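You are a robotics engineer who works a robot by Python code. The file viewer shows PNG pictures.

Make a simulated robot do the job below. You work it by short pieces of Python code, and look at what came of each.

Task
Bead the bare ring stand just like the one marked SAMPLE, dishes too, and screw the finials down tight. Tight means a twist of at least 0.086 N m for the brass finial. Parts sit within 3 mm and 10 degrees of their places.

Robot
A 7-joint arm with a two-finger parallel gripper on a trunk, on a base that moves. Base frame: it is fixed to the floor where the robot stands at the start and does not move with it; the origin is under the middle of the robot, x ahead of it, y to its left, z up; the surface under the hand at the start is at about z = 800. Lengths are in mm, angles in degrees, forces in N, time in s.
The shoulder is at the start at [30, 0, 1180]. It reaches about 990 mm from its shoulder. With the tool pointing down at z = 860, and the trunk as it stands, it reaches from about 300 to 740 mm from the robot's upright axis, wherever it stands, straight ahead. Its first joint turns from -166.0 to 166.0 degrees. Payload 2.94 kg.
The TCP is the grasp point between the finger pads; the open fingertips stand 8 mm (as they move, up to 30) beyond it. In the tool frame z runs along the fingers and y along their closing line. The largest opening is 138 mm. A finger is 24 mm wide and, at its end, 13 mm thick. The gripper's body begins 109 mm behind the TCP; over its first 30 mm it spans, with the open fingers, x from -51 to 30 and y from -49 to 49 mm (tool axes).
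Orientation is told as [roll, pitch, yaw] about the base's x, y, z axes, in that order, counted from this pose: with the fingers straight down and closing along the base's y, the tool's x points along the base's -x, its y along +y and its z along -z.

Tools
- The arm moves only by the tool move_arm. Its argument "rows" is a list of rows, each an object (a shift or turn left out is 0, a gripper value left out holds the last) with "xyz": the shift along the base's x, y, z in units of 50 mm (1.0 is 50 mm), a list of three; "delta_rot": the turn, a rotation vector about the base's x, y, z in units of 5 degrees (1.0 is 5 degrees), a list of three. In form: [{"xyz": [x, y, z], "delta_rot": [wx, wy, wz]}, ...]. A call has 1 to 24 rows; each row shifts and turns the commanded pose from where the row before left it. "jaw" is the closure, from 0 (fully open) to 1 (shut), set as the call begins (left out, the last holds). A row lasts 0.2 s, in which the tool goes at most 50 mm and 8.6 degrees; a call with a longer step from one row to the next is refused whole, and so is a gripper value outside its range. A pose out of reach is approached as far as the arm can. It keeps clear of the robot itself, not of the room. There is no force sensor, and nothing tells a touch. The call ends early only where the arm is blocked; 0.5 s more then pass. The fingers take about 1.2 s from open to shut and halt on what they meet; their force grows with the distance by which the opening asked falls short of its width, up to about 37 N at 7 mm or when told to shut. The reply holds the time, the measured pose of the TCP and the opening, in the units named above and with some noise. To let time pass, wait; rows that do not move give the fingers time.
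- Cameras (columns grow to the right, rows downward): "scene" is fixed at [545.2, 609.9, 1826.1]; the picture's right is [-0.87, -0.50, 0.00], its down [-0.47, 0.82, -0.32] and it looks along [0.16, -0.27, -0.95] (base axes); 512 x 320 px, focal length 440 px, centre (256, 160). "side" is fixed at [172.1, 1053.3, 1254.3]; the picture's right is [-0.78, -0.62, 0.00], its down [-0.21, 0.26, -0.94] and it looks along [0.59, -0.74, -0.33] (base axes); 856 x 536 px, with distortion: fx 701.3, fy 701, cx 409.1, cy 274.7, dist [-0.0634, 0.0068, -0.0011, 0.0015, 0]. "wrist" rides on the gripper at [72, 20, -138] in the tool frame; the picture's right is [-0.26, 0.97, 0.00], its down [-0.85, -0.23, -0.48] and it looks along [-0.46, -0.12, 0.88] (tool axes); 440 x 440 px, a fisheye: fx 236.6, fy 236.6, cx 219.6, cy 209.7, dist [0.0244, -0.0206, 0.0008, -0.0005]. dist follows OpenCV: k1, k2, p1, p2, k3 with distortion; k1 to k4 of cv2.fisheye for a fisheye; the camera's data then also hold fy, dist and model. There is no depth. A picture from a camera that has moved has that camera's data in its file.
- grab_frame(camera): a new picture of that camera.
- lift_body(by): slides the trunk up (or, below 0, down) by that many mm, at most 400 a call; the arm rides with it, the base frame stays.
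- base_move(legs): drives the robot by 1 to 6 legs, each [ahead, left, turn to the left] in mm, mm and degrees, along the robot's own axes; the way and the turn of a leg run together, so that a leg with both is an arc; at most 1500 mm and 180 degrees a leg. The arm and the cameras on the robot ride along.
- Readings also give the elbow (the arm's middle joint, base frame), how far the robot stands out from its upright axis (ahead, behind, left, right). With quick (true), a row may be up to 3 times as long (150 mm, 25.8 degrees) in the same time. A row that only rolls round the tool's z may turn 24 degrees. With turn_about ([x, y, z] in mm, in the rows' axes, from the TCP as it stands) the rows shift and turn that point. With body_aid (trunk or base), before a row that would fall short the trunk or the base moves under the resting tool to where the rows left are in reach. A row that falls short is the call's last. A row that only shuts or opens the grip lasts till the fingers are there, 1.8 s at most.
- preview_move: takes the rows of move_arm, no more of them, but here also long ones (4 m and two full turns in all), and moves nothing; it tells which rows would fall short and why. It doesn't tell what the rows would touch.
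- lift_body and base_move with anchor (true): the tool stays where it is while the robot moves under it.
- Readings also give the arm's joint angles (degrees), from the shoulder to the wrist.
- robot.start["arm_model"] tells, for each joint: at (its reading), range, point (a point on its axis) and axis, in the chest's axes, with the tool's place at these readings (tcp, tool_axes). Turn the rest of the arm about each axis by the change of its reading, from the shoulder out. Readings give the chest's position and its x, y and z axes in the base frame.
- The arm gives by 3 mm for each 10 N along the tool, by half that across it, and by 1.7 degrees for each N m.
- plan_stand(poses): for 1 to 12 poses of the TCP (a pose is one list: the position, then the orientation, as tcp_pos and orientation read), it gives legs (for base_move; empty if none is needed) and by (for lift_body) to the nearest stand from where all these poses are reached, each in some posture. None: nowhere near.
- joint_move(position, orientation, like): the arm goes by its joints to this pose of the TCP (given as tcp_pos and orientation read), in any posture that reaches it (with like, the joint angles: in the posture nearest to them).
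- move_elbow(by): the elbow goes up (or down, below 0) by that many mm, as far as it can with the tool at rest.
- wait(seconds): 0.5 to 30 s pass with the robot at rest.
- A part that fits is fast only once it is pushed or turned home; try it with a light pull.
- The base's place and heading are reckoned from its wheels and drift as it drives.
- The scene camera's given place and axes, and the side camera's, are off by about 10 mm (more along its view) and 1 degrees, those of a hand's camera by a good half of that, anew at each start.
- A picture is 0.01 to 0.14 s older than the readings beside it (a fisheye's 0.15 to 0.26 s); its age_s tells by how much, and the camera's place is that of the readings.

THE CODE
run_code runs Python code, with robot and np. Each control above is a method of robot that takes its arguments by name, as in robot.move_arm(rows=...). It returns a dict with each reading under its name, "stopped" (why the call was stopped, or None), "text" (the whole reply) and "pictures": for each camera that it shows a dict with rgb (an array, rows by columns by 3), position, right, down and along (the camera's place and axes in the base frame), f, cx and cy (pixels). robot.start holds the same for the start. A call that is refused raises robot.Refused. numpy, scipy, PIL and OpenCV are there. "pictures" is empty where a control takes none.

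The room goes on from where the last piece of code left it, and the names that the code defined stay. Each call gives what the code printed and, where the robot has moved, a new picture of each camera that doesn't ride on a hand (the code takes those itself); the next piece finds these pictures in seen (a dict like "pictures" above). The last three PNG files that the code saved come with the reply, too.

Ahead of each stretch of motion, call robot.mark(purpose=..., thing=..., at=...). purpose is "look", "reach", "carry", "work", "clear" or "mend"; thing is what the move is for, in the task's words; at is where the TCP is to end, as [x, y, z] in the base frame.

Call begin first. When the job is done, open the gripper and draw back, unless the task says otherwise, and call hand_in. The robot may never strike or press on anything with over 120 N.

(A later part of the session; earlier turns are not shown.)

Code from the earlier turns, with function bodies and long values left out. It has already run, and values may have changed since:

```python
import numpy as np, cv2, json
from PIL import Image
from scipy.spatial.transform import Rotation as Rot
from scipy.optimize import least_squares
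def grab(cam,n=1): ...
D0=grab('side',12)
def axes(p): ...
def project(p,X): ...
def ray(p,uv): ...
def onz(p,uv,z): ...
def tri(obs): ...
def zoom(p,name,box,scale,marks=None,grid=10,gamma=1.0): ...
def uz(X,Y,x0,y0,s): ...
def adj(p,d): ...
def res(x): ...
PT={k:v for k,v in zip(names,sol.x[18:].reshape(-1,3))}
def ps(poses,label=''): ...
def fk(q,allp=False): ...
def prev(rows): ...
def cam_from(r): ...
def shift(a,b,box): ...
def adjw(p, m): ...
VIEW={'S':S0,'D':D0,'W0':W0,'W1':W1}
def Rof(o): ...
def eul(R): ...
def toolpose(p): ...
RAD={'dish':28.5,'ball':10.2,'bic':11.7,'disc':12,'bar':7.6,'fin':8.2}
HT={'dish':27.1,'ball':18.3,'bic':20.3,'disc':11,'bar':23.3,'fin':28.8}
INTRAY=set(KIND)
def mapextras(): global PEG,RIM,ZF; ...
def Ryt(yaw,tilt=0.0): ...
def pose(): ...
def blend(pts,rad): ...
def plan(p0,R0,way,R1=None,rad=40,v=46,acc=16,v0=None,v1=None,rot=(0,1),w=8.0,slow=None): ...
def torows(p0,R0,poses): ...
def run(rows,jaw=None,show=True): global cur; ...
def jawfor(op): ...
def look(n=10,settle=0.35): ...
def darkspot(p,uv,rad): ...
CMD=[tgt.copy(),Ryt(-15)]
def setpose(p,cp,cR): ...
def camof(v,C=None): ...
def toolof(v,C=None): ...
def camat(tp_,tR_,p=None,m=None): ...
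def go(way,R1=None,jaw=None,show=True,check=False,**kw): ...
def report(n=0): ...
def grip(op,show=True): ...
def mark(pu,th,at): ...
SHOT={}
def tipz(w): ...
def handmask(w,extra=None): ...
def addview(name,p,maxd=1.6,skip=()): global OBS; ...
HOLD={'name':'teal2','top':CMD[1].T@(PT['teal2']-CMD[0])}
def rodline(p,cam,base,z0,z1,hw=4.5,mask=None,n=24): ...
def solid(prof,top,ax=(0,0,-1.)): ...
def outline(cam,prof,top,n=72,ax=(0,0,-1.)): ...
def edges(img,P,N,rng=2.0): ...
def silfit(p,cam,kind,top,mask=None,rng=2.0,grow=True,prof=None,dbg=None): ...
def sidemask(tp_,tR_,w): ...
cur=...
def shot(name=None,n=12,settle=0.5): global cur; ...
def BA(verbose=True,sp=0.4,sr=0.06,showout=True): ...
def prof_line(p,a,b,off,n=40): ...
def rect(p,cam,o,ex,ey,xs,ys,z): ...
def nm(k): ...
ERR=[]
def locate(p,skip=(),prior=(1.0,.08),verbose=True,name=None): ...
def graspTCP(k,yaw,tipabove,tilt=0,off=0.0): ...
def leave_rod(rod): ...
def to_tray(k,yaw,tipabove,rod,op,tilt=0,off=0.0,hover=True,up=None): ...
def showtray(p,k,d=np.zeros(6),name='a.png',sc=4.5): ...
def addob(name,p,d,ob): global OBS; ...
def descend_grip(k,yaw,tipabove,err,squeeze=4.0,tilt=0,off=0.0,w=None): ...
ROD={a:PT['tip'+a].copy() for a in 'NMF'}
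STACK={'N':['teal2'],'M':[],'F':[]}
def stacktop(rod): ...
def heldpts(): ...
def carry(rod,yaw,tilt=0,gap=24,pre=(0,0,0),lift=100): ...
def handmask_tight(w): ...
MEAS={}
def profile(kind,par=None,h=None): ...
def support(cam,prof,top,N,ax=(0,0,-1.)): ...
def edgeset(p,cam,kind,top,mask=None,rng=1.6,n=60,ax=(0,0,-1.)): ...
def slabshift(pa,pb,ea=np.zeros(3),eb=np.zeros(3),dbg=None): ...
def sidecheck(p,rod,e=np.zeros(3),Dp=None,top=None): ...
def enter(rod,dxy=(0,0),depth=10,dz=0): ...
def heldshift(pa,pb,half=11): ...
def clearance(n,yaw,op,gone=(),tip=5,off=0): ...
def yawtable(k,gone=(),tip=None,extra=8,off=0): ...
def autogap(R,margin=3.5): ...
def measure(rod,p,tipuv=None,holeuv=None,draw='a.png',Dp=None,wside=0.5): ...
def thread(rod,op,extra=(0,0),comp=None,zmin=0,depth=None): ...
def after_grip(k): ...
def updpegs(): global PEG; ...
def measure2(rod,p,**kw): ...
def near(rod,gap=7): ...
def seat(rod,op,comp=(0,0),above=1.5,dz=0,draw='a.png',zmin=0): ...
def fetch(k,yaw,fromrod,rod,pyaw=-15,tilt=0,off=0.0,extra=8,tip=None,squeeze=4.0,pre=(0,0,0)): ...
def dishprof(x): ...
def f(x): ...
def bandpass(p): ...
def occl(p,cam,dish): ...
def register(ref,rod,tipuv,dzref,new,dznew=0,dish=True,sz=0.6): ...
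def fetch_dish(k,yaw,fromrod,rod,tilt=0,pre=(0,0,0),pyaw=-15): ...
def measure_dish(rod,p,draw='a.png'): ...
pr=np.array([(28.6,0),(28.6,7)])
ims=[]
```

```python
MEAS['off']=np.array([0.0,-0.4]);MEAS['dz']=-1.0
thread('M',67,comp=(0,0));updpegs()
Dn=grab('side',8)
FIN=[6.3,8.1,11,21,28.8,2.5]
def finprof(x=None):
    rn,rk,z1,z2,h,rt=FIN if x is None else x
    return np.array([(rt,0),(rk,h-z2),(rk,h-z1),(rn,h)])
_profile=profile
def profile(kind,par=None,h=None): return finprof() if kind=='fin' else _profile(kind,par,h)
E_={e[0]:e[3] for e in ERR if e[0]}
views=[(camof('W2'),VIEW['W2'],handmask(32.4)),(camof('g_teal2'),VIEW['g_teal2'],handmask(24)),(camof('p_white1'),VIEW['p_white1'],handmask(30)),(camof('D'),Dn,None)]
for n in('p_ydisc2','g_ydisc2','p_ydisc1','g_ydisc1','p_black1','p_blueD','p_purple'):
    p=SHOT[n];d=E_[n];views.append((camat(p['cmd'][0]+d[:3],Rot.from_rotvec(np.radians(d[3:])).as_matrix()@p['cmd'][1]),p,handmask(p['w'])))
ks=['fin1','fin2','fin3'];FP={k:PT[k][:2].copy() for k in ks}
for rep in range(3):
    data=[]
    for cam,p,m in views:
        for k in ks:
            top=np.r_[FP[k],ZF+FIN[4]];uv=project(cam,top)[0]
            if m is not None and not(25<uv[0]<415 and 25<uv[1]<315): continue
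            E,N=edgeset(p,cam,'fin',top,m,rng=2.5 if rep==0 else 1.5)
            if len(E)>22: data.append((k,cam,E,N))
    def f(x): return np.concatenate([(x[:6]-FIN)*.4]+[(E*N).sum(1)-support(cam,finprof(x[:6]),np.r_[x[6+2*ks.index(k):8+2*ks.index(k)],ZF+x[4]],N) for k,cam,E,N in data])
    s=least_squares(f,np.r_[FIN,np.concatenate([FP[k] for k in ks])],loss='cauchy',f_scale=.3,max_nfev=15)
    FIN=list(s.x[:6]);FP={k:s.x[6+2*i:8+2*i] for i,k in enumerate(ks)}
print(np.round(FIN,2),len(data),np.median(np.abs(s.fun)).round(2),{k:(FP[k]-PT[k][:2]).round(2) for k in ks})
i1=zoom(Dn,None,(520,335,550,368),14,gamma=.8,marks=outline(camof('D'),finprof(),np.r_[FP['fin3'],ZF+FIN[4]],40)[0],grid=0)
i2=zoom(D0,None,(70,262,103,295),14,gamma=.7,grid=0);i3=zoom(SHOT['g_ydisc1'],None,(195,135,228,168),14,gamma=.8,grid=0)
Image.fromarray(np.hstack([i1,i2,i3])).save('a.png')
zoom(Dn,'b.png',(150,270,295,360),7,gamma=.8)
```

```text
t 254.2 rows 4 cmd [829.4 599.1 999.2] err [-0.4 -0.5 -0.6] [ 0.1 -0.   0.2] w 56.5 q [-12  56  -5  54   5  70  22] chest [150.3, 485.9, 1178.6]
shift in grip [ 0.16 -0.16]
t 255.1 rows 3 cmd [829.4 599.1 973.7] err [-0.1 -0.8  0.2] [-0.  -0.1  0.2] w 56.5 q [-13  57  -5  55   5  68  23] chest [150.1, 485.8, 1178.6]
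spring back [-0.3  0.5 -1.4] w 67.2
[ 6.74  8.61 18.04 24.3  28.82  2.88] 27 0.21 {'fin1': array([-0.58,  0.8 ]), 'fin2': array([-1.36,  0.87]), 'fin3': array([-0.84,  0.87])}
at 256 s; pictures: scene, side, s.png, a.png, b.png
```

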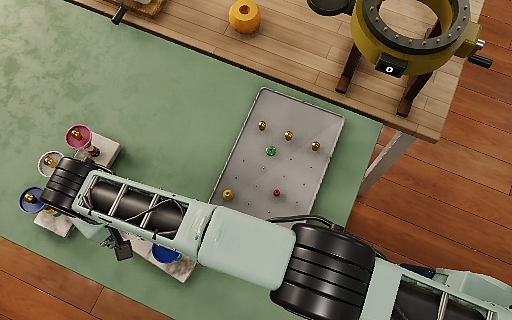

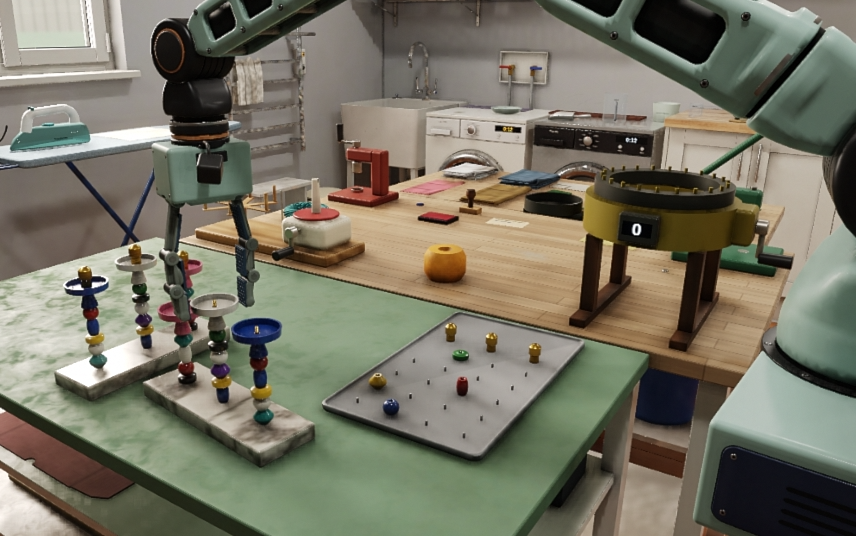

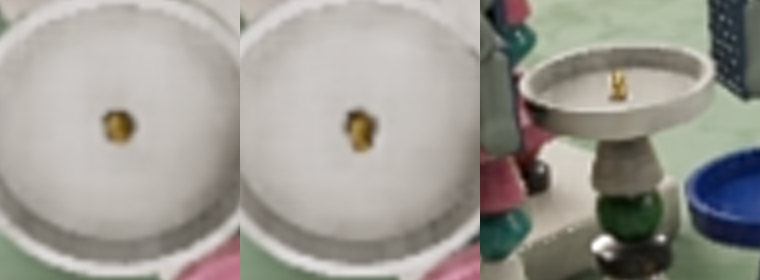

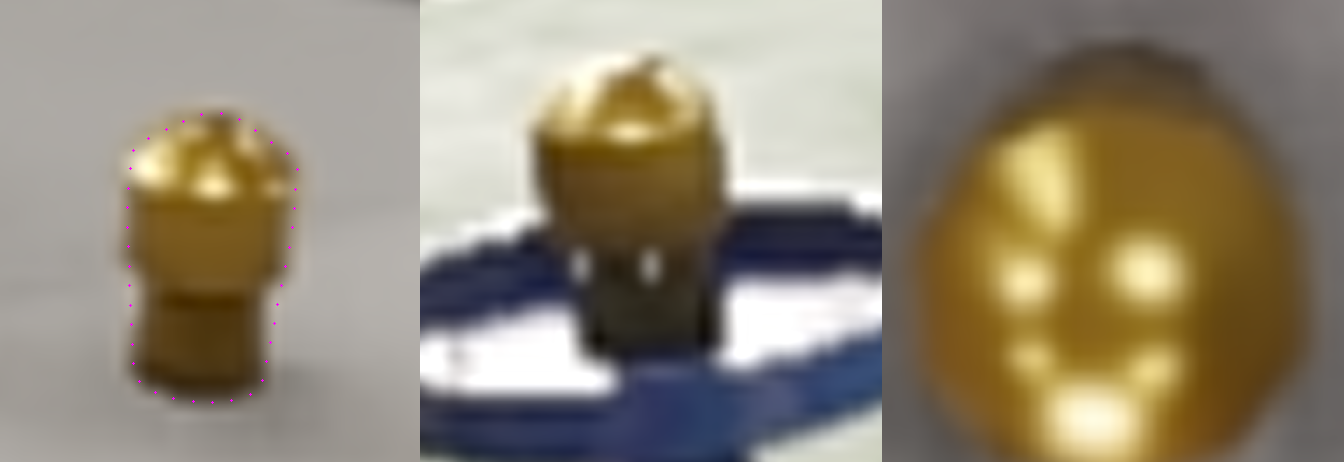

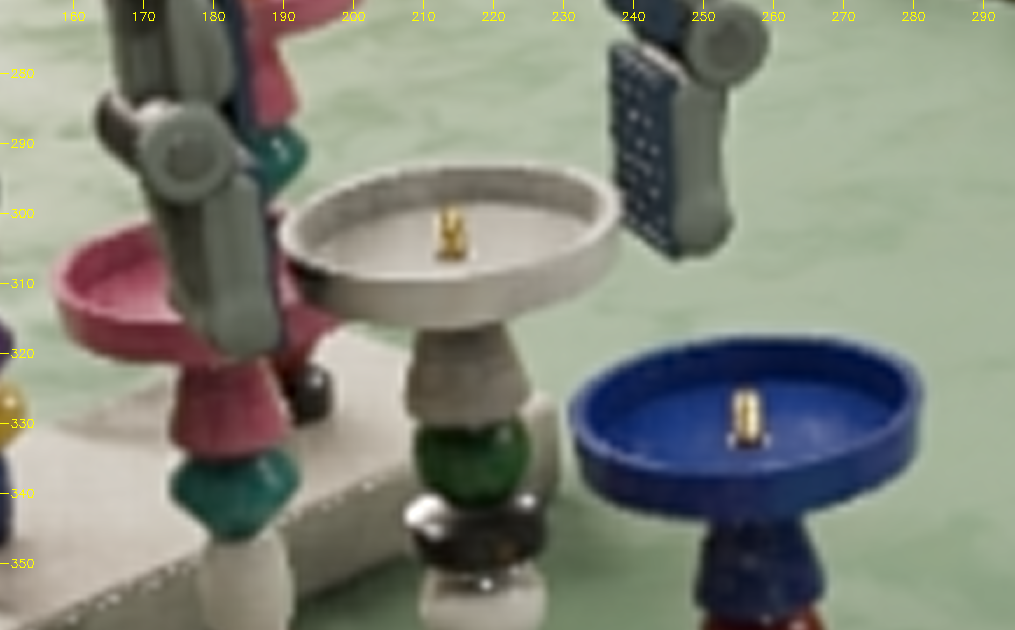

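```python
for k in FP: PT[k][:2]=FP[k];PT[k][2]=ZF+28.8
FIN=[6.6,8.4,13,23.5,28.8,2.8];RAD['fin']=8.3;HT['fin']=28.8
def finsil(p,cam,top,dbg=None,rng=2.5):
    s=silfit(p,cam,'fin',top,handmask_tight(p['w']),rng=rng,dbg=dbg)
    return onz(cam,project(cam,top)[0]+s[0],top[2])[0],s
def hover_fin(k,yaw,fromrod,tilt=0,up=None):
    to_tray(k,yaw,11.5-12*np.sin(np.radians(tilt)),fromrod,26,tilt=tilt,up=up)
    P=shot('p_'+k,14);d,ob=locate(P,name='p_'+k);dz=float(np.clip(d[2]*.6,-.7,.7))
    cam=camat(CMD[0]+[0,0,dz],CMD[1]);dbg=[];w,s=finsil(P,cam,PT[k]-np.r_[d[:2],0],dbg)
    err=np.r_[(PT[k]-w)[:2],dz];print('err by finial',err.round(2),'grow %.2f'%s[1],s[2].round(2))
    c=project(cam,w)[0].round().astype(int);zoom(P,'g.png',(c[0]-22,c[1]-26,c[0]+22,c[1]+16),9,gamma=.8,marks=dbg[0],grid=0)
    return err
def grip_fin(k,yaw,err,op,tilt=0):
    g,R=graspTCP(k,yaw,11.5-12*np.sin(np.radians(tilt)),tilt,0);g=g-err
    mark('reach',nm(k),g);go([np.r_[g[:2],CMD[0][2]-14],g],rad=10,v=22,acc=8);grip(op)
    G=shot('g_'+k,14,0);INTRAY.discard(k);a=CMD[0]+err+[0,0,.2];cam=camat(a,R);dbg=[];w,s=finsil(G,cam,PT[k],dbg)
    top=R.T@(w-a);print('top in tool',top.round(2),'grow %.2f'%s[1],s[2].round(2),'w',cur['width']);top[1]=0.05
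    HOLD.update(name=k,top=top,uv=project(cam,w)[0],R=R,G=G,w=cur['width'],ax=R.T@np.array([0,0,-1.]))
    zoom(G,'a.png',(197,178,243,224),10,gamma=.8,marks=dbg[0])
print(clearance('fin1',75,26,tip=11))
err=hover_fin('fin1',75,'M')
```

```text
(20, '')
t 259.5 rows 16 cmd [734.6 233.9 881. ] err [-0.1  0.3 -1.5] [-0.3 -0.2  0. ] w 54.6 q [ 31  56  11  75 -12  50 -92] chest [150.4, 485.7, 1178.9]
err by finial [ 0.22 -0.36  0.  ] grow 0.05 [0.38 0.49]
at 260 s; pictures: scene, side, g.png
```

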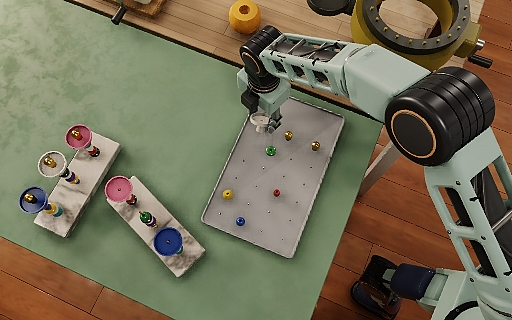

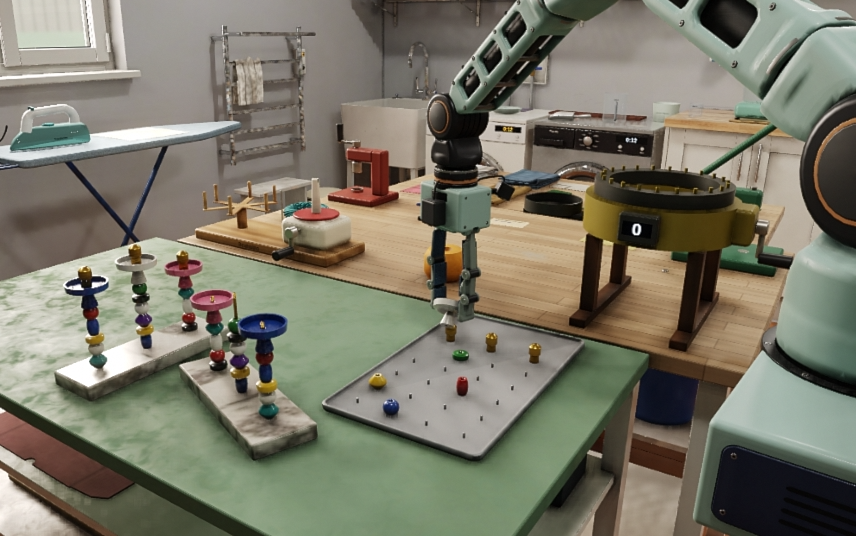

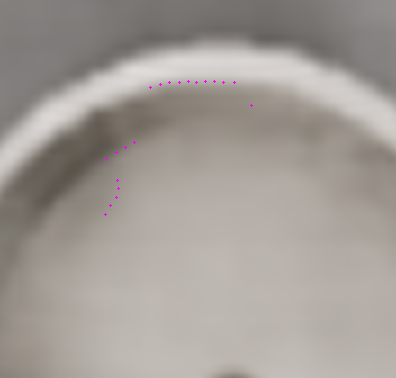

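```python
Pm=shot('m1',16,0);Dm=grab('side',8);Sm=grab('scene',8)
i1=zoom(Pm,None,(150,120,290,260),5,gamma=.8);i2=zoom(Dm,None,(415,275,485,345),10,gamma=.8)
Image.fromarray(np.hstack([i1,i2])).save('a.png')
zoom(Dm,'b.png',(165,275,330,470),6,gamma=.85)
i1=zoom(Sm,None,(95,165,215,285),7,gamma=.85);i2=zoom(Sm,None,(235,90,295,150),14,gamma=.85)
Image.fromarray(np.hstack([i1,i2])).save('c.png')
print(cur['text'])
```

```text
time: 260.0
tcp_pos: [734.6, 234.3, 879.7]
orientation: [-0.3, 0.2, 74.9]
width: 54.6
joint angles: [30.7, 56.5, 11.1, 74.6, -12.3, 49.8, -91.9]
elbow: [458.3, 326.9, 1352.8]
trunk travel left (down, up): [-400.0, 54.0]
robot x, y, heading: [146.4, 486.2, -0.3]
stands out: [637.0, 283.0, 283.0, 337.0]
chest position: [150.4, 485.7, 1178.9]
chest axes: [[1.0, -0.0058, 0.0], [0.0058, 1.0, 0.0], [0.0, 0.0, 1.0]]
at 260 s; pictures: a.png, b.png, c.png
```

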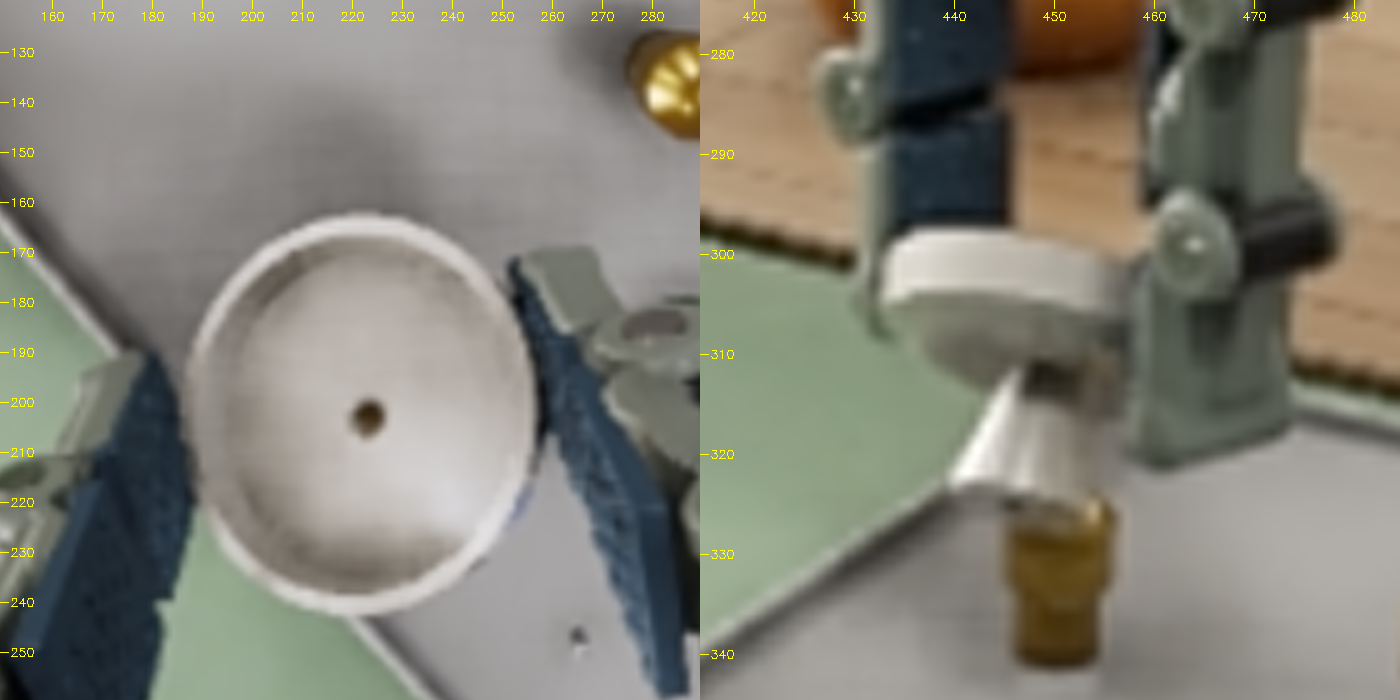

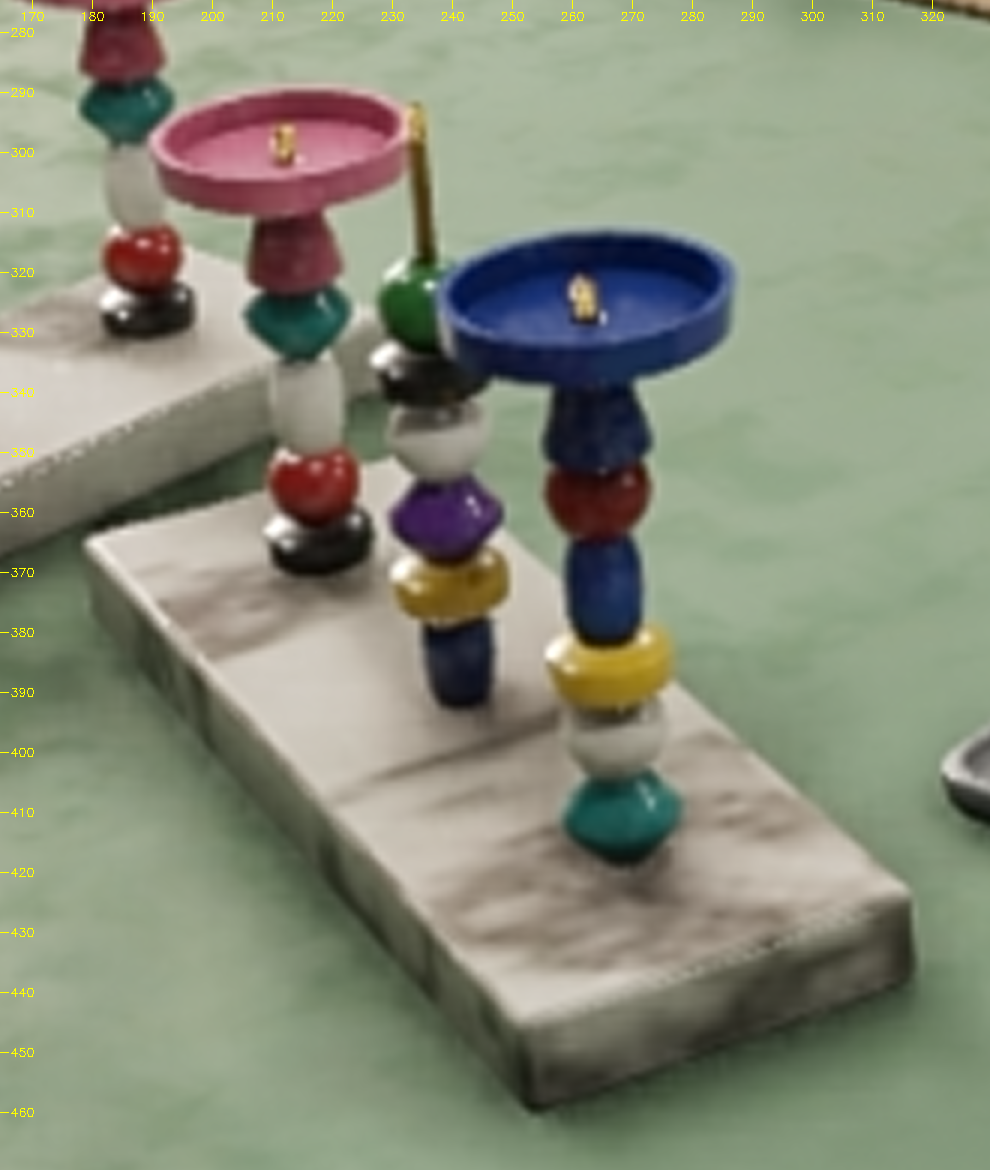

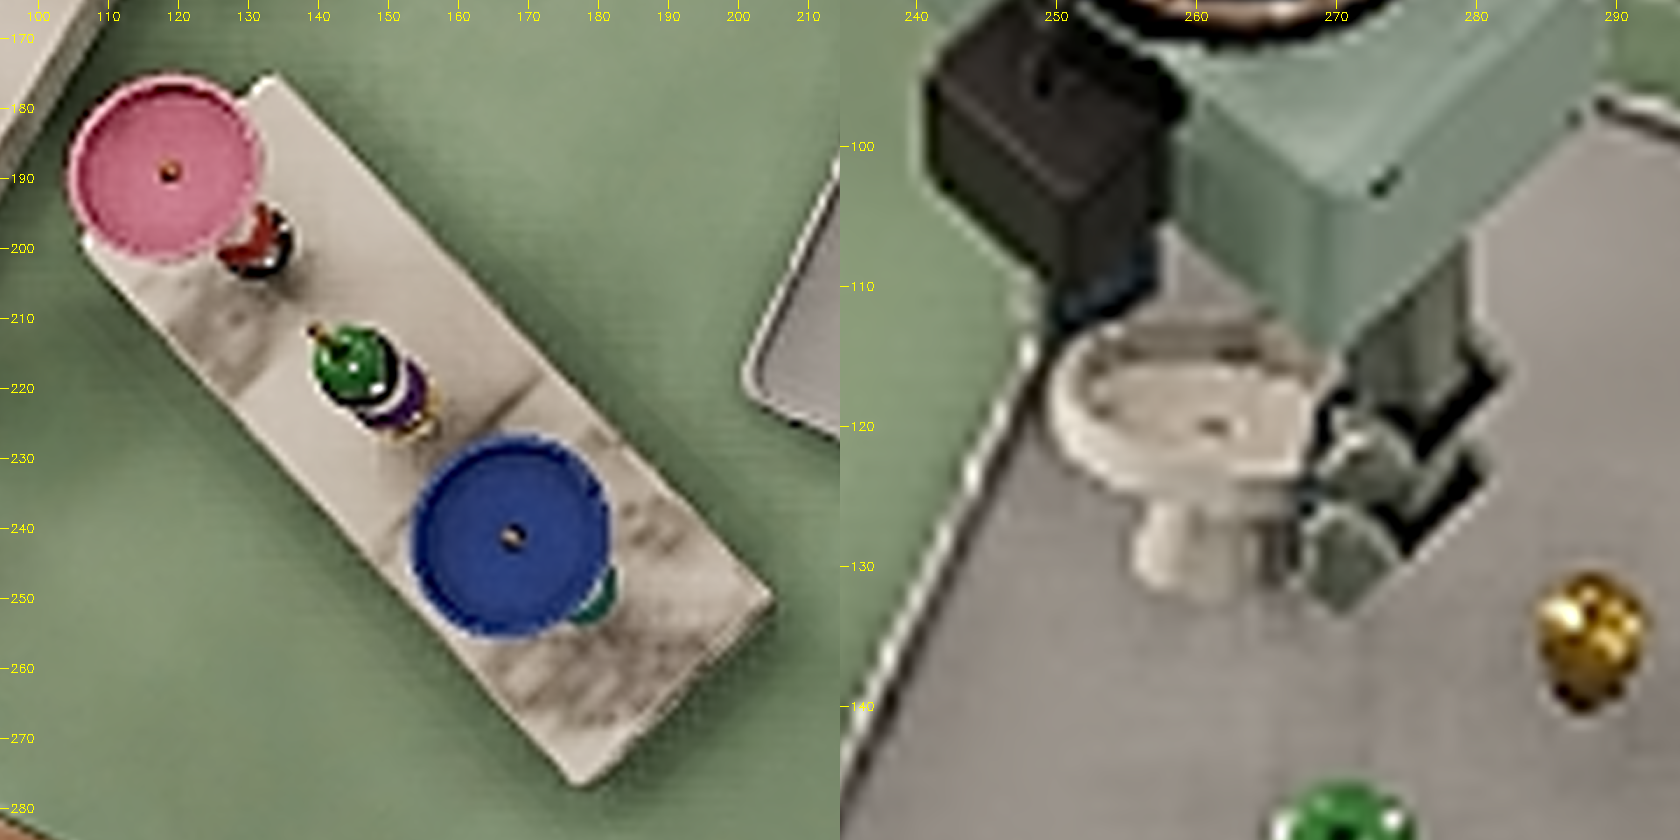

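```python
Sc=camof('S');Dc=camof('D')
ob={'c1':(uz(272,73,95,165,7),uz(398,457,165,275,6)),'c2':(uz(80,238,95,165,7),uz(84,543,165,275,6)),'c3':(uz(777,599,95,165,7),uz(912,890,165,275,6)),'c4':(uz(581,789,95,165,7),uz(527,1025,165,275,6)),
    'tipF':(uz(168,171,95,165,7),uz(283,125,165,275,6)),'tipM':(uz(313,329,95,165,7),uz(415,105,165,275,6)),'tipN':(uz(511,536,95,165,7),uz(582,277,165,275,6))}
OLD={k:(ROD[k[3]] if k.startswith('tip') else PT[k]).copy() for k in ob};cen=np.mean([OLD[k] for k in('c1','c2','c3','c4')],0)
def mv(x,P): return cen+(np.atleast_2d(P)-cen)@Rot.from_euler('z',x[2],degrees=True).as_matrix().T+[x[0],x[1],0]
def f(x):
    P=mv(x,np.array([OLD[k] for k in ob]));w=np.array([.4 if k[0]=='c' else 1 for k in ob])[:,None]
    return np.r_[(w*(project(Sc,P)-[v[0] for v in ob.values()])).ravel(),(w*(project(Dc,P)-[v[1] for v in ob.values()])).ravel()]
s=least_squares(f,[0,-25,-13]);MV=s.x;print('stand moved',MV.round(2),'res',np.abs(s.fun).max().round(2))
for k in ob: print(k,mv(MV,OLD[k])[0].round(1),np.linalg.norm(mv(MV,OLD[k])[0]-OLD[k]).round(1),tri([(Sc,ob[k][0]),(Dc,ob[k][1])])[0].round(1))
# dish pose: x = hole position (3) and tilt (2) in the tool frame
def dishrings(hole,ax):
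    rings=[(28.3,-6.3),(28.3,1.5),(25.3,-6.3),(10.4,27.1),(7.2,6),(2.4,0)]
    return [solid(np.array([r]),hole,ax) for r in rings]
def dpose(x,a,R):
    ax=np.array([x[3],x[4],1.]);ax/=np.linalg.norm(ax);return a+R@x[:3],R@ax
def fitdish(x0,a,R,Pw,Dp=None,Sp=None,draw='a.png',free_cam=True,its=4):
    x=np.r_[x0,0,0,0];cams=[(camat(a,R),Pw,handmask_tight(Pw['w']),0)]
    if Dp is not None: cams.append((camof('D'),Dp,sidemask(a,R,Pw['w']),1))
    uvh=darkspot(Pw,project(cams[0][0],a+R@x[:3])[0],6)[0]
    rimp=np.array([(28.3,-6.3),(28.3,1.5)]);footp=np.array([(7.2,6),(10.4,25),(10.4,27.1)])
    for it in range(its):
        data=[]
        for cam,p,m,j in cams:
            h,ax=dpose(x,a+j*x[5:8],R)
            for pr,other in((rimp,footp),(footp,rimp)):
                if j==0 and pr is footp: continue
                P,N=outline(cam,pr,h,80,ax);e,g,ok=edges(p['rgb'],P,N,3 if it==0 else 1.5);ok&=g>12
                ok&=m[np.clip(P[:,1].round().astype(int),0,m.shape[0]-1),np.clip(P[:,0].round().astype(int),0,m.shape[1]-1)]==0
                Po,No=outline(cam,other,h,80,ax)
                if j==1 or pr is footp: ok&=np.array([((q-Po)*No).sum(1).max()>1 for q in P])
                data.append((cam,j,pr,(P+N*e[:,None])[ok],N[ok]))
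        def f(x):
            r=[(project(cams[0][0],a+R@x[:3])[0]-uvh)*4,x[5:8]/1.0*.5]
            for cam,j,pr,E,N in data:
                h,ax=dpose(x,a+j*x[5:8],R);r.append((E*N).sum(1)-support(cam,pr,h,N,ax))
            return np.concatenate(r)
        s=least_squares(f,x,loss='cauchy',f_scale=.5,max_nfev=20);x=s.x
    sd=np.sqrt(np.diag(np.linalg.inv(s.jac.T@s.jac)))*.5
    ims=[]
    for cam,p,m,j in cams:
        h,ax=dpose(x,a+j*x[5:8],R);c=project(cam,h+ax*6)[0].round().astype(int);hw=[50,30][j]
        ims.append(zoom(p,None,(c[0]-hw,c[1]-hw,c[0]+hw,c[1]+hw),[6,10][j],gamma=.8,marks=project(cam,np.vstack(dishrings(h,ax))[::2]),grid=0))
    Image.fromarray(np.hstack(ims)).save(draw)
    print('dish in tool',x[:3].round(2),'tilt about y,x',np.degrees(np.arctan(x[3:5])).round(1),'sd',sd[:3].round(2),np.degrees(sd[3:5]).round(1),'hand err',x[5:8].round(2),'res',np.median(np.abs(s.fun)).round(2))
    return x
best=None
for ty in(-0.6,-0.8,-1.0):
    x=fitdish(np.array([-4,0.5,24,ty,0.05]),CMD[0]+[0,-.5,-.5],CMD[1],Pm,Dm)
```

```text
stand moved [  2.03 -31.3  -13.27] res 1.23
c1 [938.9 493.1 819.4] 59.5 [941.3 494.2 817.3]
c2 [961.  573.4 819.3] 61.6 [964.1 571.3 816.4]
c3 [699.  561.2 819.4] 3.1 [698.7 561.  820.3]
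c4 [721.6 640.7 819.4] 16.6 [721.8 640.7 819.3]
tipF [907.  545.7 927.4] 49.5 [905.2 546.1 928.2]
tipM [830.1 567.  957.3] 31.4 [830.7 566.3 956.6]
tipN [753.1 588.3 945.9] 13.9 [752.8 588.5 946.5]
dish in tool [-6.47 -0.64 27.68] tilt about y,x [-30.5   1.7] sd [0.43 0.23 0.79] [1.7 1.4] hand err [ 0.98 -5.44 -0.14] res 0.63
dish in tool [-5.06 -0.79 28.08] tilt about y,x [-41.5  -2.2] sd [0.42 0.21 0.68] [1.3 1.2] hand err [ 0.21 -0.24  1.25] res 0.5
dish in tool [-4.02  0.73 25.75] tilt about y,x [-47.6   6.6] sd [0.34 0.26 0.61] [2.2 1.6] hand err [ 1.42  0.22 -0.  ] res 0.4
at 260 s; pictures: a.png
```

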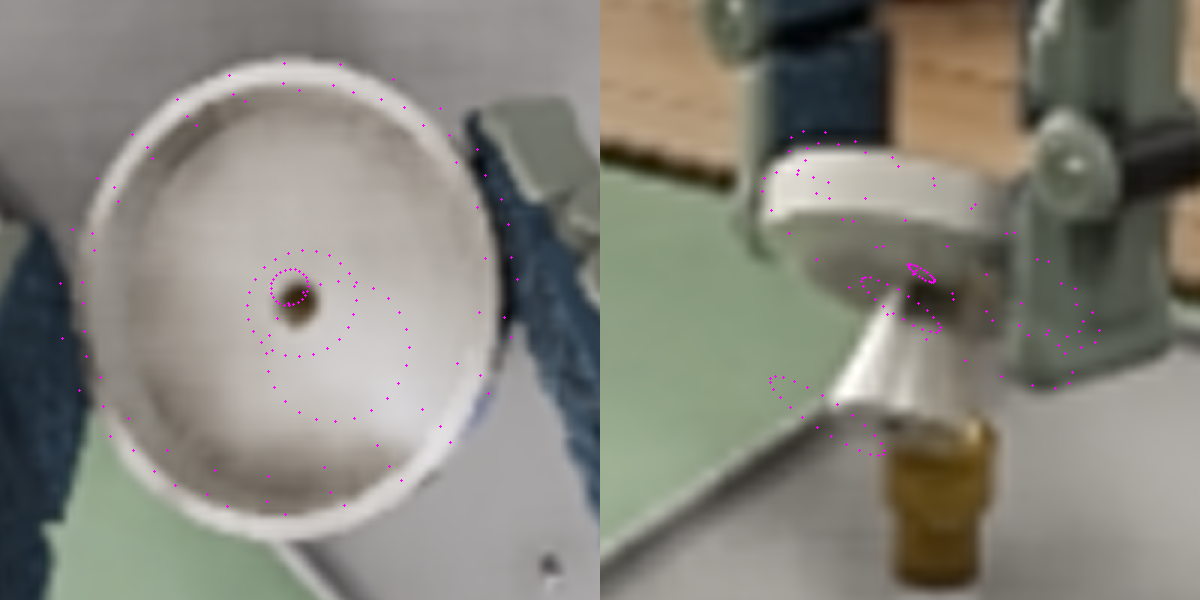

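```python
res_=[]
for ty,tx in((-0.3,0.4),(-0.5,0.5),(-0.3,0.6)):
    x=fitdish(np.array([-4,1.5,24,ty,tx]),CMD[0]+[0,-.5,-.5],CMD[1],Pm,Dm,draw='a%d.png'%len(res_),its=6);res_.append(x)
```

```text
dish in tool [-6.4   1.34 29.42] tilt about y,x [-23.4  10.4] sd [0.31 0.12 0.64] [0.7 1.1] hand err [-0.32 -3.63  3.74] res 0.46
dish in tool [-5.71  0.14 29.01] tilt about y,x [-36.2  25.5] sd [0.23 0.15 0.5 ] [1.2 0.9] hand err [-3.51  0.11  6.46] res 0.35
dish in tool [-4.16  0.38 25.48] tilt about y,x [-18.7  20.3] sd [0.3  0.17 0.57] [0.7 1.2] hand err [-0.22 -0.23  0.07] res 0.32
at 260 s; pictures: a0.png, a1.png, a2.png
```

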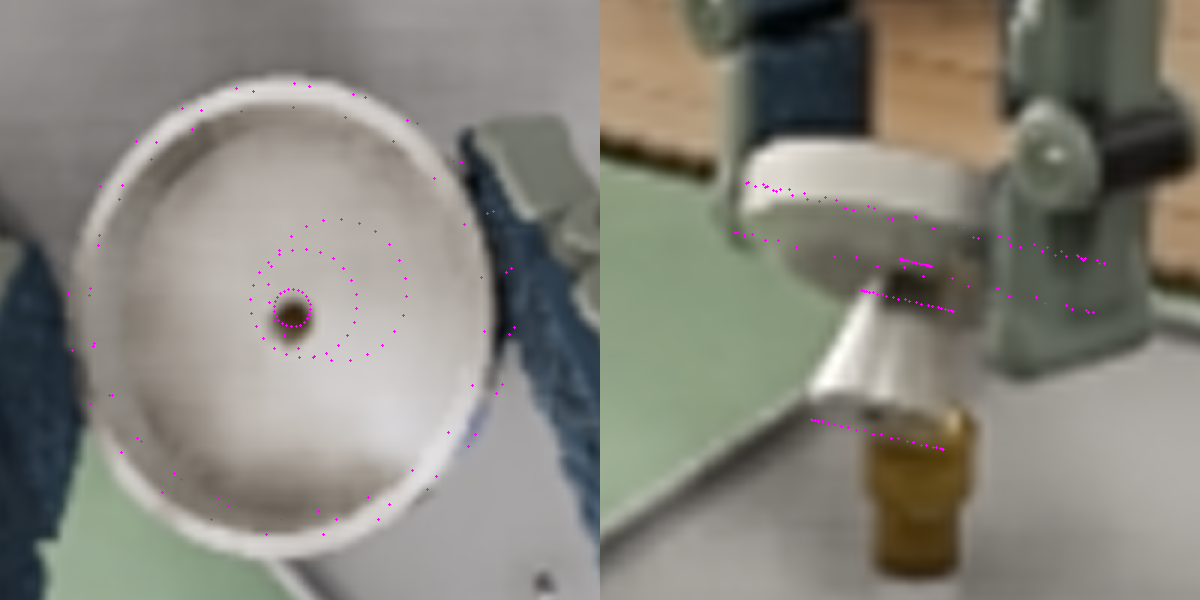

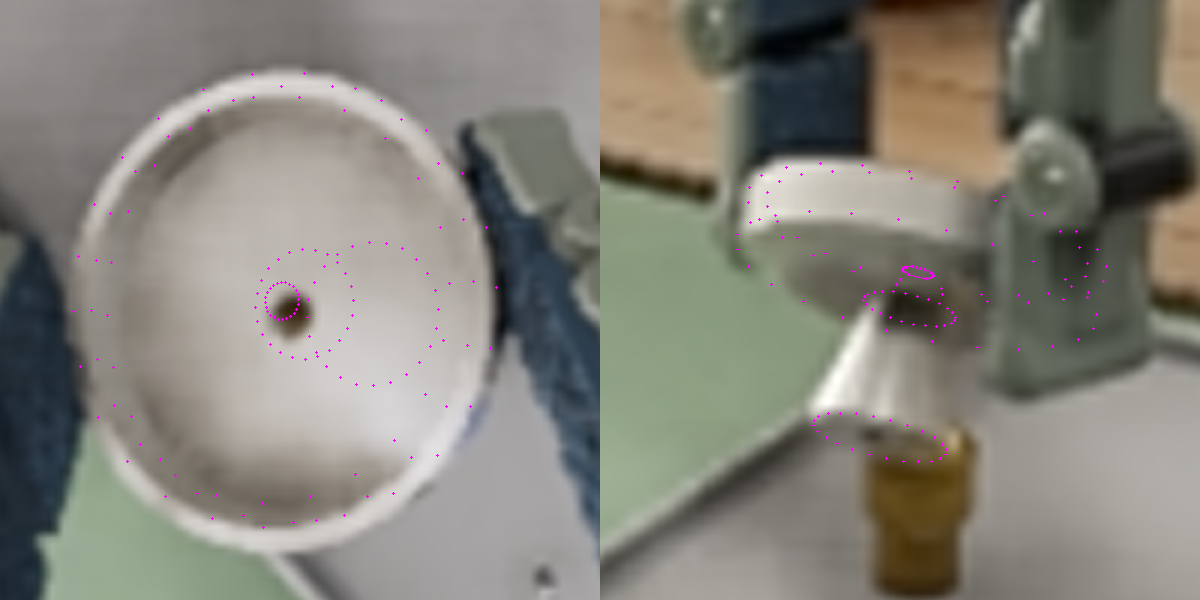

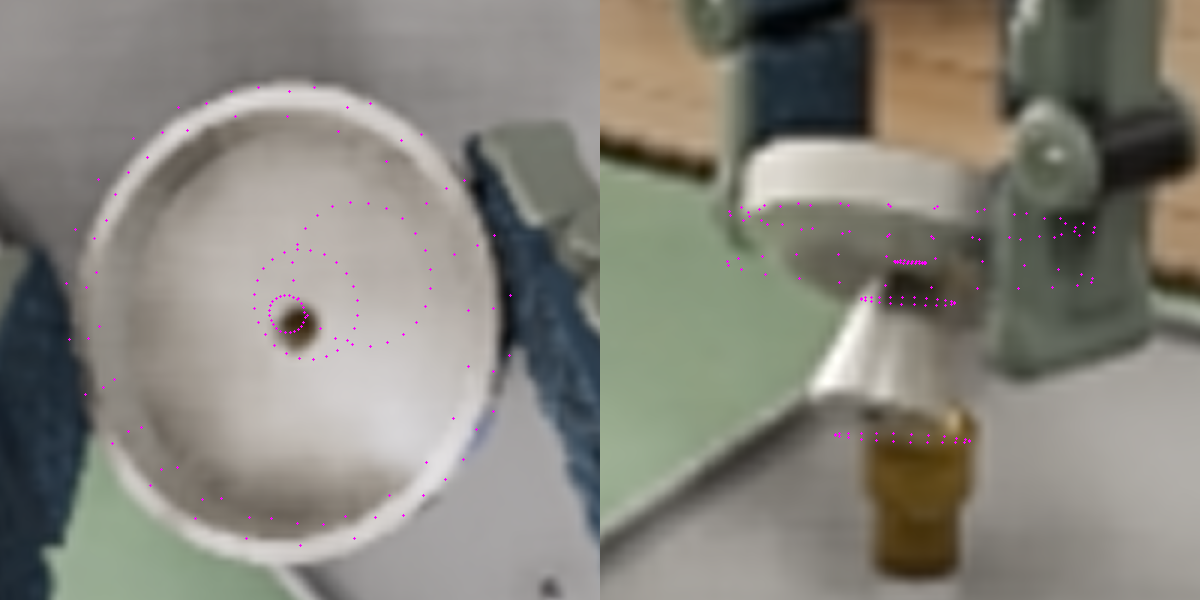

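```python
a=CMD[0]+[-.5,-.7,-.5];R=CMD[1];cw=camat(a,R)
Xh,e=tri([(cw,np.array([223.2,203.0])),(Sc,np.array([261.4,120.0]))]);print('hole',(R.T@(Xh-a)).round(1),e)
EW=np.array([uz(x,y,150,120,5) for x,y in[(360,212),(290,228),(230,280),(195,350),(184,430),(200,510),(240,570),(300,607),(360,615),(430,595),(490,550),(528,480),(540,400),(522,320),(480,258),(425,222)]])
ED=np.array([uz(x-700,y,415,275,10) for x,y in[(884,270),(895,240),(940,227),(1000,228),(1060,240),(1110,257),(884,297),(915,333),(960,368)]])
EF=np.array([uz(x-700,y,415,275,10) for x,y in[(1005,382),(975,432),(950,476),(975,500),(1020,517)]])
rimp=np.array([(28.3,-6.3),(28.3,1.5)]);footp=np.array([(6.5,6),(10.4,25),(10.4,27.1)])
def sdist(cam,pr,h,ax,E):
    an=np.linspace(0,2*np.pi,360,endpoint=False);N=np.c_[np.cos(an),np.sin(an)];return (E@N.T-support(cam,pr,h,N,ax)).max(1)
def f(x):
    h,ax=dpose(x,a,R);h2=h+x[5:8]
    return np.r_[(project(cw,h)[0]-[223.2,203.0])*3,(project(Sc,h2)[0]-[261.4,120.0])*1.5,sdist(cw,rimp,h,ax,EW),sdist(Dc,rimp,h2,ax,ED),sdist(Dc,footp,h2,ax,EF),x[5:8]*.5]
s=least_squares(f,np.r_[R.T@(Xh-a),-.8,.6,0,0,0]);x=s.x;print(x.round(2),np.abs(s.fun).max().round(2),np.degrees(np.arctan(x[3:5])).round(1),'total',np.degrees(np.arctan(np.hypot(*x[3:5]))).round(1))
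h,ax=dpose(x,a,R);ims=[]
for cam,p,hw,sc in((cw,Pm,50,4.5),(Dc,Dm,25,9),(Sc,Sm,15,15)):
    hh=h+(0 if cam is cw else x[5:8]);c=project(cam,hh+ax*6)[0].round().astype(int)
    ims.append(zoom(p,None,(c[0]-hw,c[1]-hw,c[0]+hw,c[1]+hw),sc,gamma=.8,marks=project(cam,np.vstack(dishrings(hh,ax))[::2]),grid=0))
Image.fromarray(np.hstack(ims)).save('a.png');XD=x.copy()
print('foot centre',(h+ax*27.1).round(1),'axis',ax.round(3),'lowest',np.vstack(dishrings(h,ax))[:,2].min().round(1))
```

```text
hole [-4.2  1.8 21.4] [array([ 0.2, -0.1]), array([-0., -0.])]
[-4.16  1.09 22.11 -0.75  0.47 -0.72 -0.38 -0.11] 2.45 [-36.8  25. ] total 41.4
foot centre [728.9 254.7 838. ] axis [-0.193  0.632 -0.751] lowest 831.1
at 260 s; pictures: a.png
```

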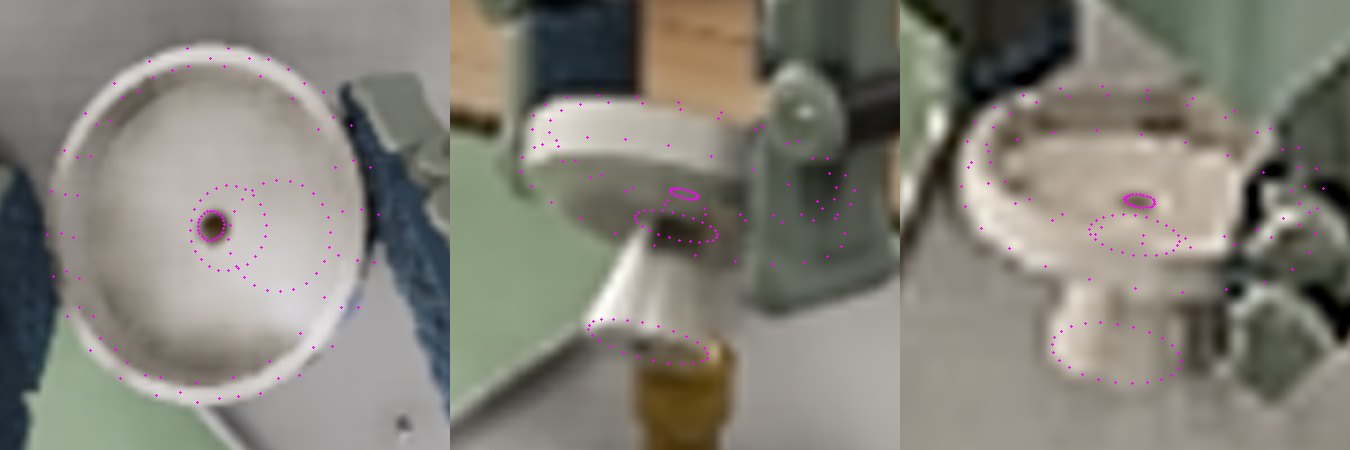

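```python
for a_ in 'NMF': ROD[a_]=mv(MV,ROD[a_])[0]
STACK['M'].pop()
axt=np.array([XD[3],XD[4],1.]);axt/=np.linalg.norm(axt);axw=CMD[1]@axt
c=np.cross(axw,[0,0,-1.]);R1=Rot.from_rotvec(c/np.linalg.norm(c)*np.arccos(-axw[2])).as_matrix()@CMD[1]
foot_t=XD[:3]+axt*27.1;spot=np.array([838,320,800.])
tcp=spot-R1@foot_t
pts=np.array([[x,y,z] for x in(-12,12) for y in(-44,44) for z in(29.4,)]+[[x,y,z] for x in(-51,30,95) for y in(-49,49) for z in(-109,-165)])
print(tcp.round(1),eul(R1).round(1));print((tcp+pts@R1.T).round(0).tolist())
print('table z by slab foot',tri([(Sc,uz(783,606,95,165,7)),(Dc,uz(915,975,165,275,6))]))
hv=tcp+[0,0,12]
mark('mend','white dish',tcp)
go([CMD[0]+[0,0,38],hv+[0,0,62],hv],R1,rad=[(20,30),(30,35)],rot=(14,-22),v=26,acc=9,w=6,check=True)
Pm2=shot('m2',12);Dm2=grab('side',6)
a=CMD[0]+[-.5,-.7,-.5];h,ax=dpose(XD,a,CMD[1]);ims=[]
for cam,p,hw,sc in((camat(a,CMD[1]),Pm2,50,5),(Dc,Dm2,31.25,8)):
    c=project(cam,h+ax*6)[0].round().astype(int)
    ims.append(zoom(p,None,(c[0]-int(hw),c[1]-int(hw),c[0]+int(hw),c[1]+int(hw)),sc,gamma=.8,marks=project(cam,np.vstack(dishrings(h,ax))[::2]),grid=0)[:496,:496])
Image.fromarray(np.hstack(ims)).save('a.png')
```

```text
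[833.4 330.7 846.4] [-25.   34.1  67.2]
[[884.0, 315.0, 833.0], [802.0, 327.0, 802.0], [876.0, 297.0, 846.0], [794.0, 309.0, 816.0], [874.0, 432.0, 917.0], [863.0, 467.0, 959.0], [783.0, 445.0, 882.0], [772.0, 480.0, 925.0], [848.0, 370.0, 962.0], [837.0, 406.0, 1004.0], [757.0, 383.0, 928.0], [746.0, 419.0, 970.0], [827.0, 321.0, 999.0], [817.0, 356.0, 1041.0], [736.0, 333.0, 964.0], [726.0, 369.0, 1006.0]]
table z by slab foot (array([698.9595062 , 561.00336729, 800.60785226]), [array([-0.2,  0. ]), array([0.4, 0. ])])
t 262.7 rows 11 cmd [833.4 330.7 858.4] err [-0.6 -0.6 -0.7] [0.1 0.  0.3] w 54.6 q [-14  67 -20  73 -38  39 -40] chest [150.3, 485.7, 1178.9]
at 263 s; pictures: scene, side, a.png
```

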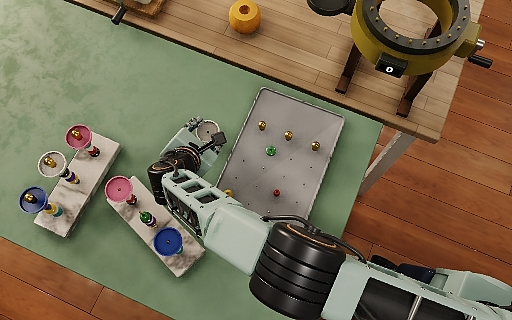

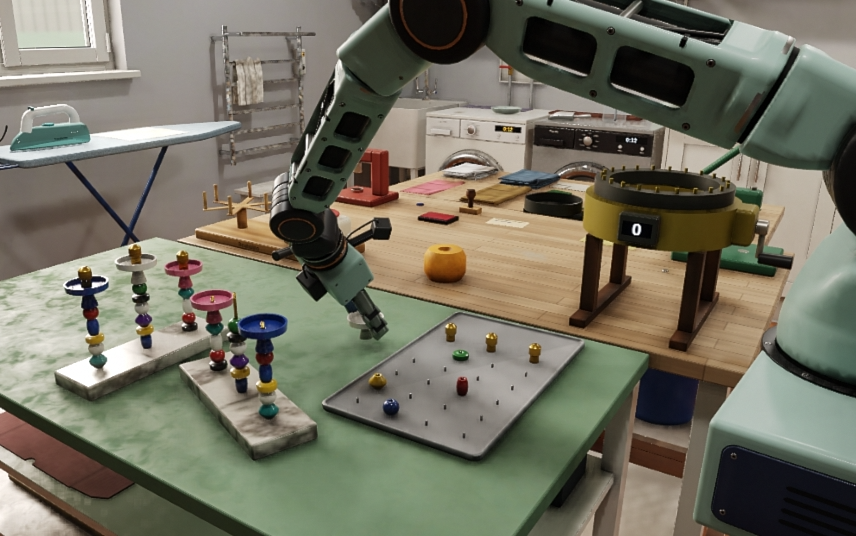

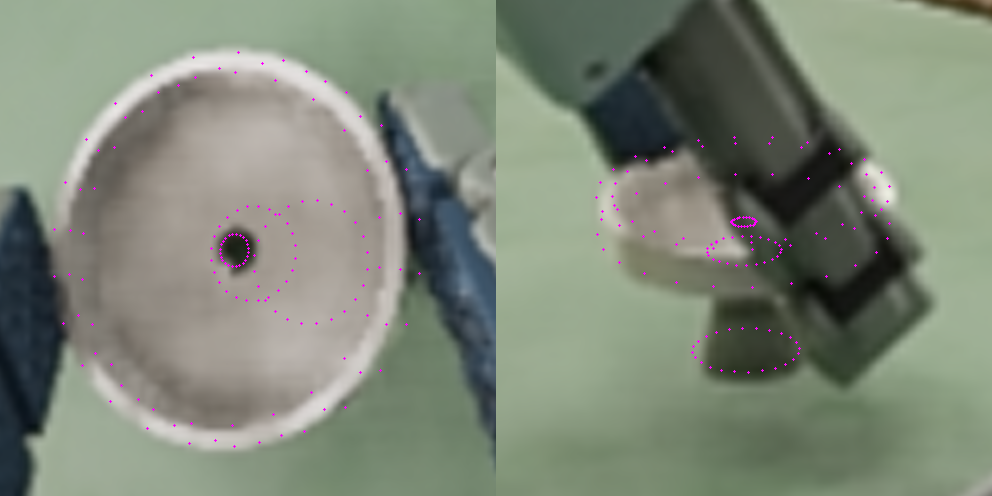

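```python
go([CMD[0]+[0,0,-10.8]],v=6,acc=4)
grip(64)
Pm3=shot('m3',10,0);Dm3=grab('side',5);Sm3=grab('scene',5)
c=project(Dc,[838,320,815])[0].round().astype(int);c2=project(Sc,[838,320,827])[0].round().astype(int)
Image.fromarray(np.hstack([zoom(Pm3,None,(165,150,275,260),4,gamma=.8),zoom(Dm3,None,(c[0]-27,c[1]-30,c[0]+28,c[1]+25),8,gamma=.8),zoom(Sm3,None,(c2[0]-20,c2[1]-20,c2[0]+20,c2[1]+20),11,gamma=.8)])).save('a.png')
```

```text
t 264.0 rows 3 cmd [833.4 330.7 847.6] err [-0.4 -1.1 -0.5] [0.1 0.2 0.3] w 54.6 q [-14  68 -20  73 -38  38 -39] chest [150.4, 485.8, 1178.9]
t 264.6 rows 1 cmd [833.4 330.7 847.6] err [-0.4 -1.2 -0.2] [0.1 0.1 0.3] w 64.0 q [-14  68 -20  73 -38  38 -39] chest [150.3, 485.8, 1178.9]
at 265 s; pictures: scene, side, a.png
```

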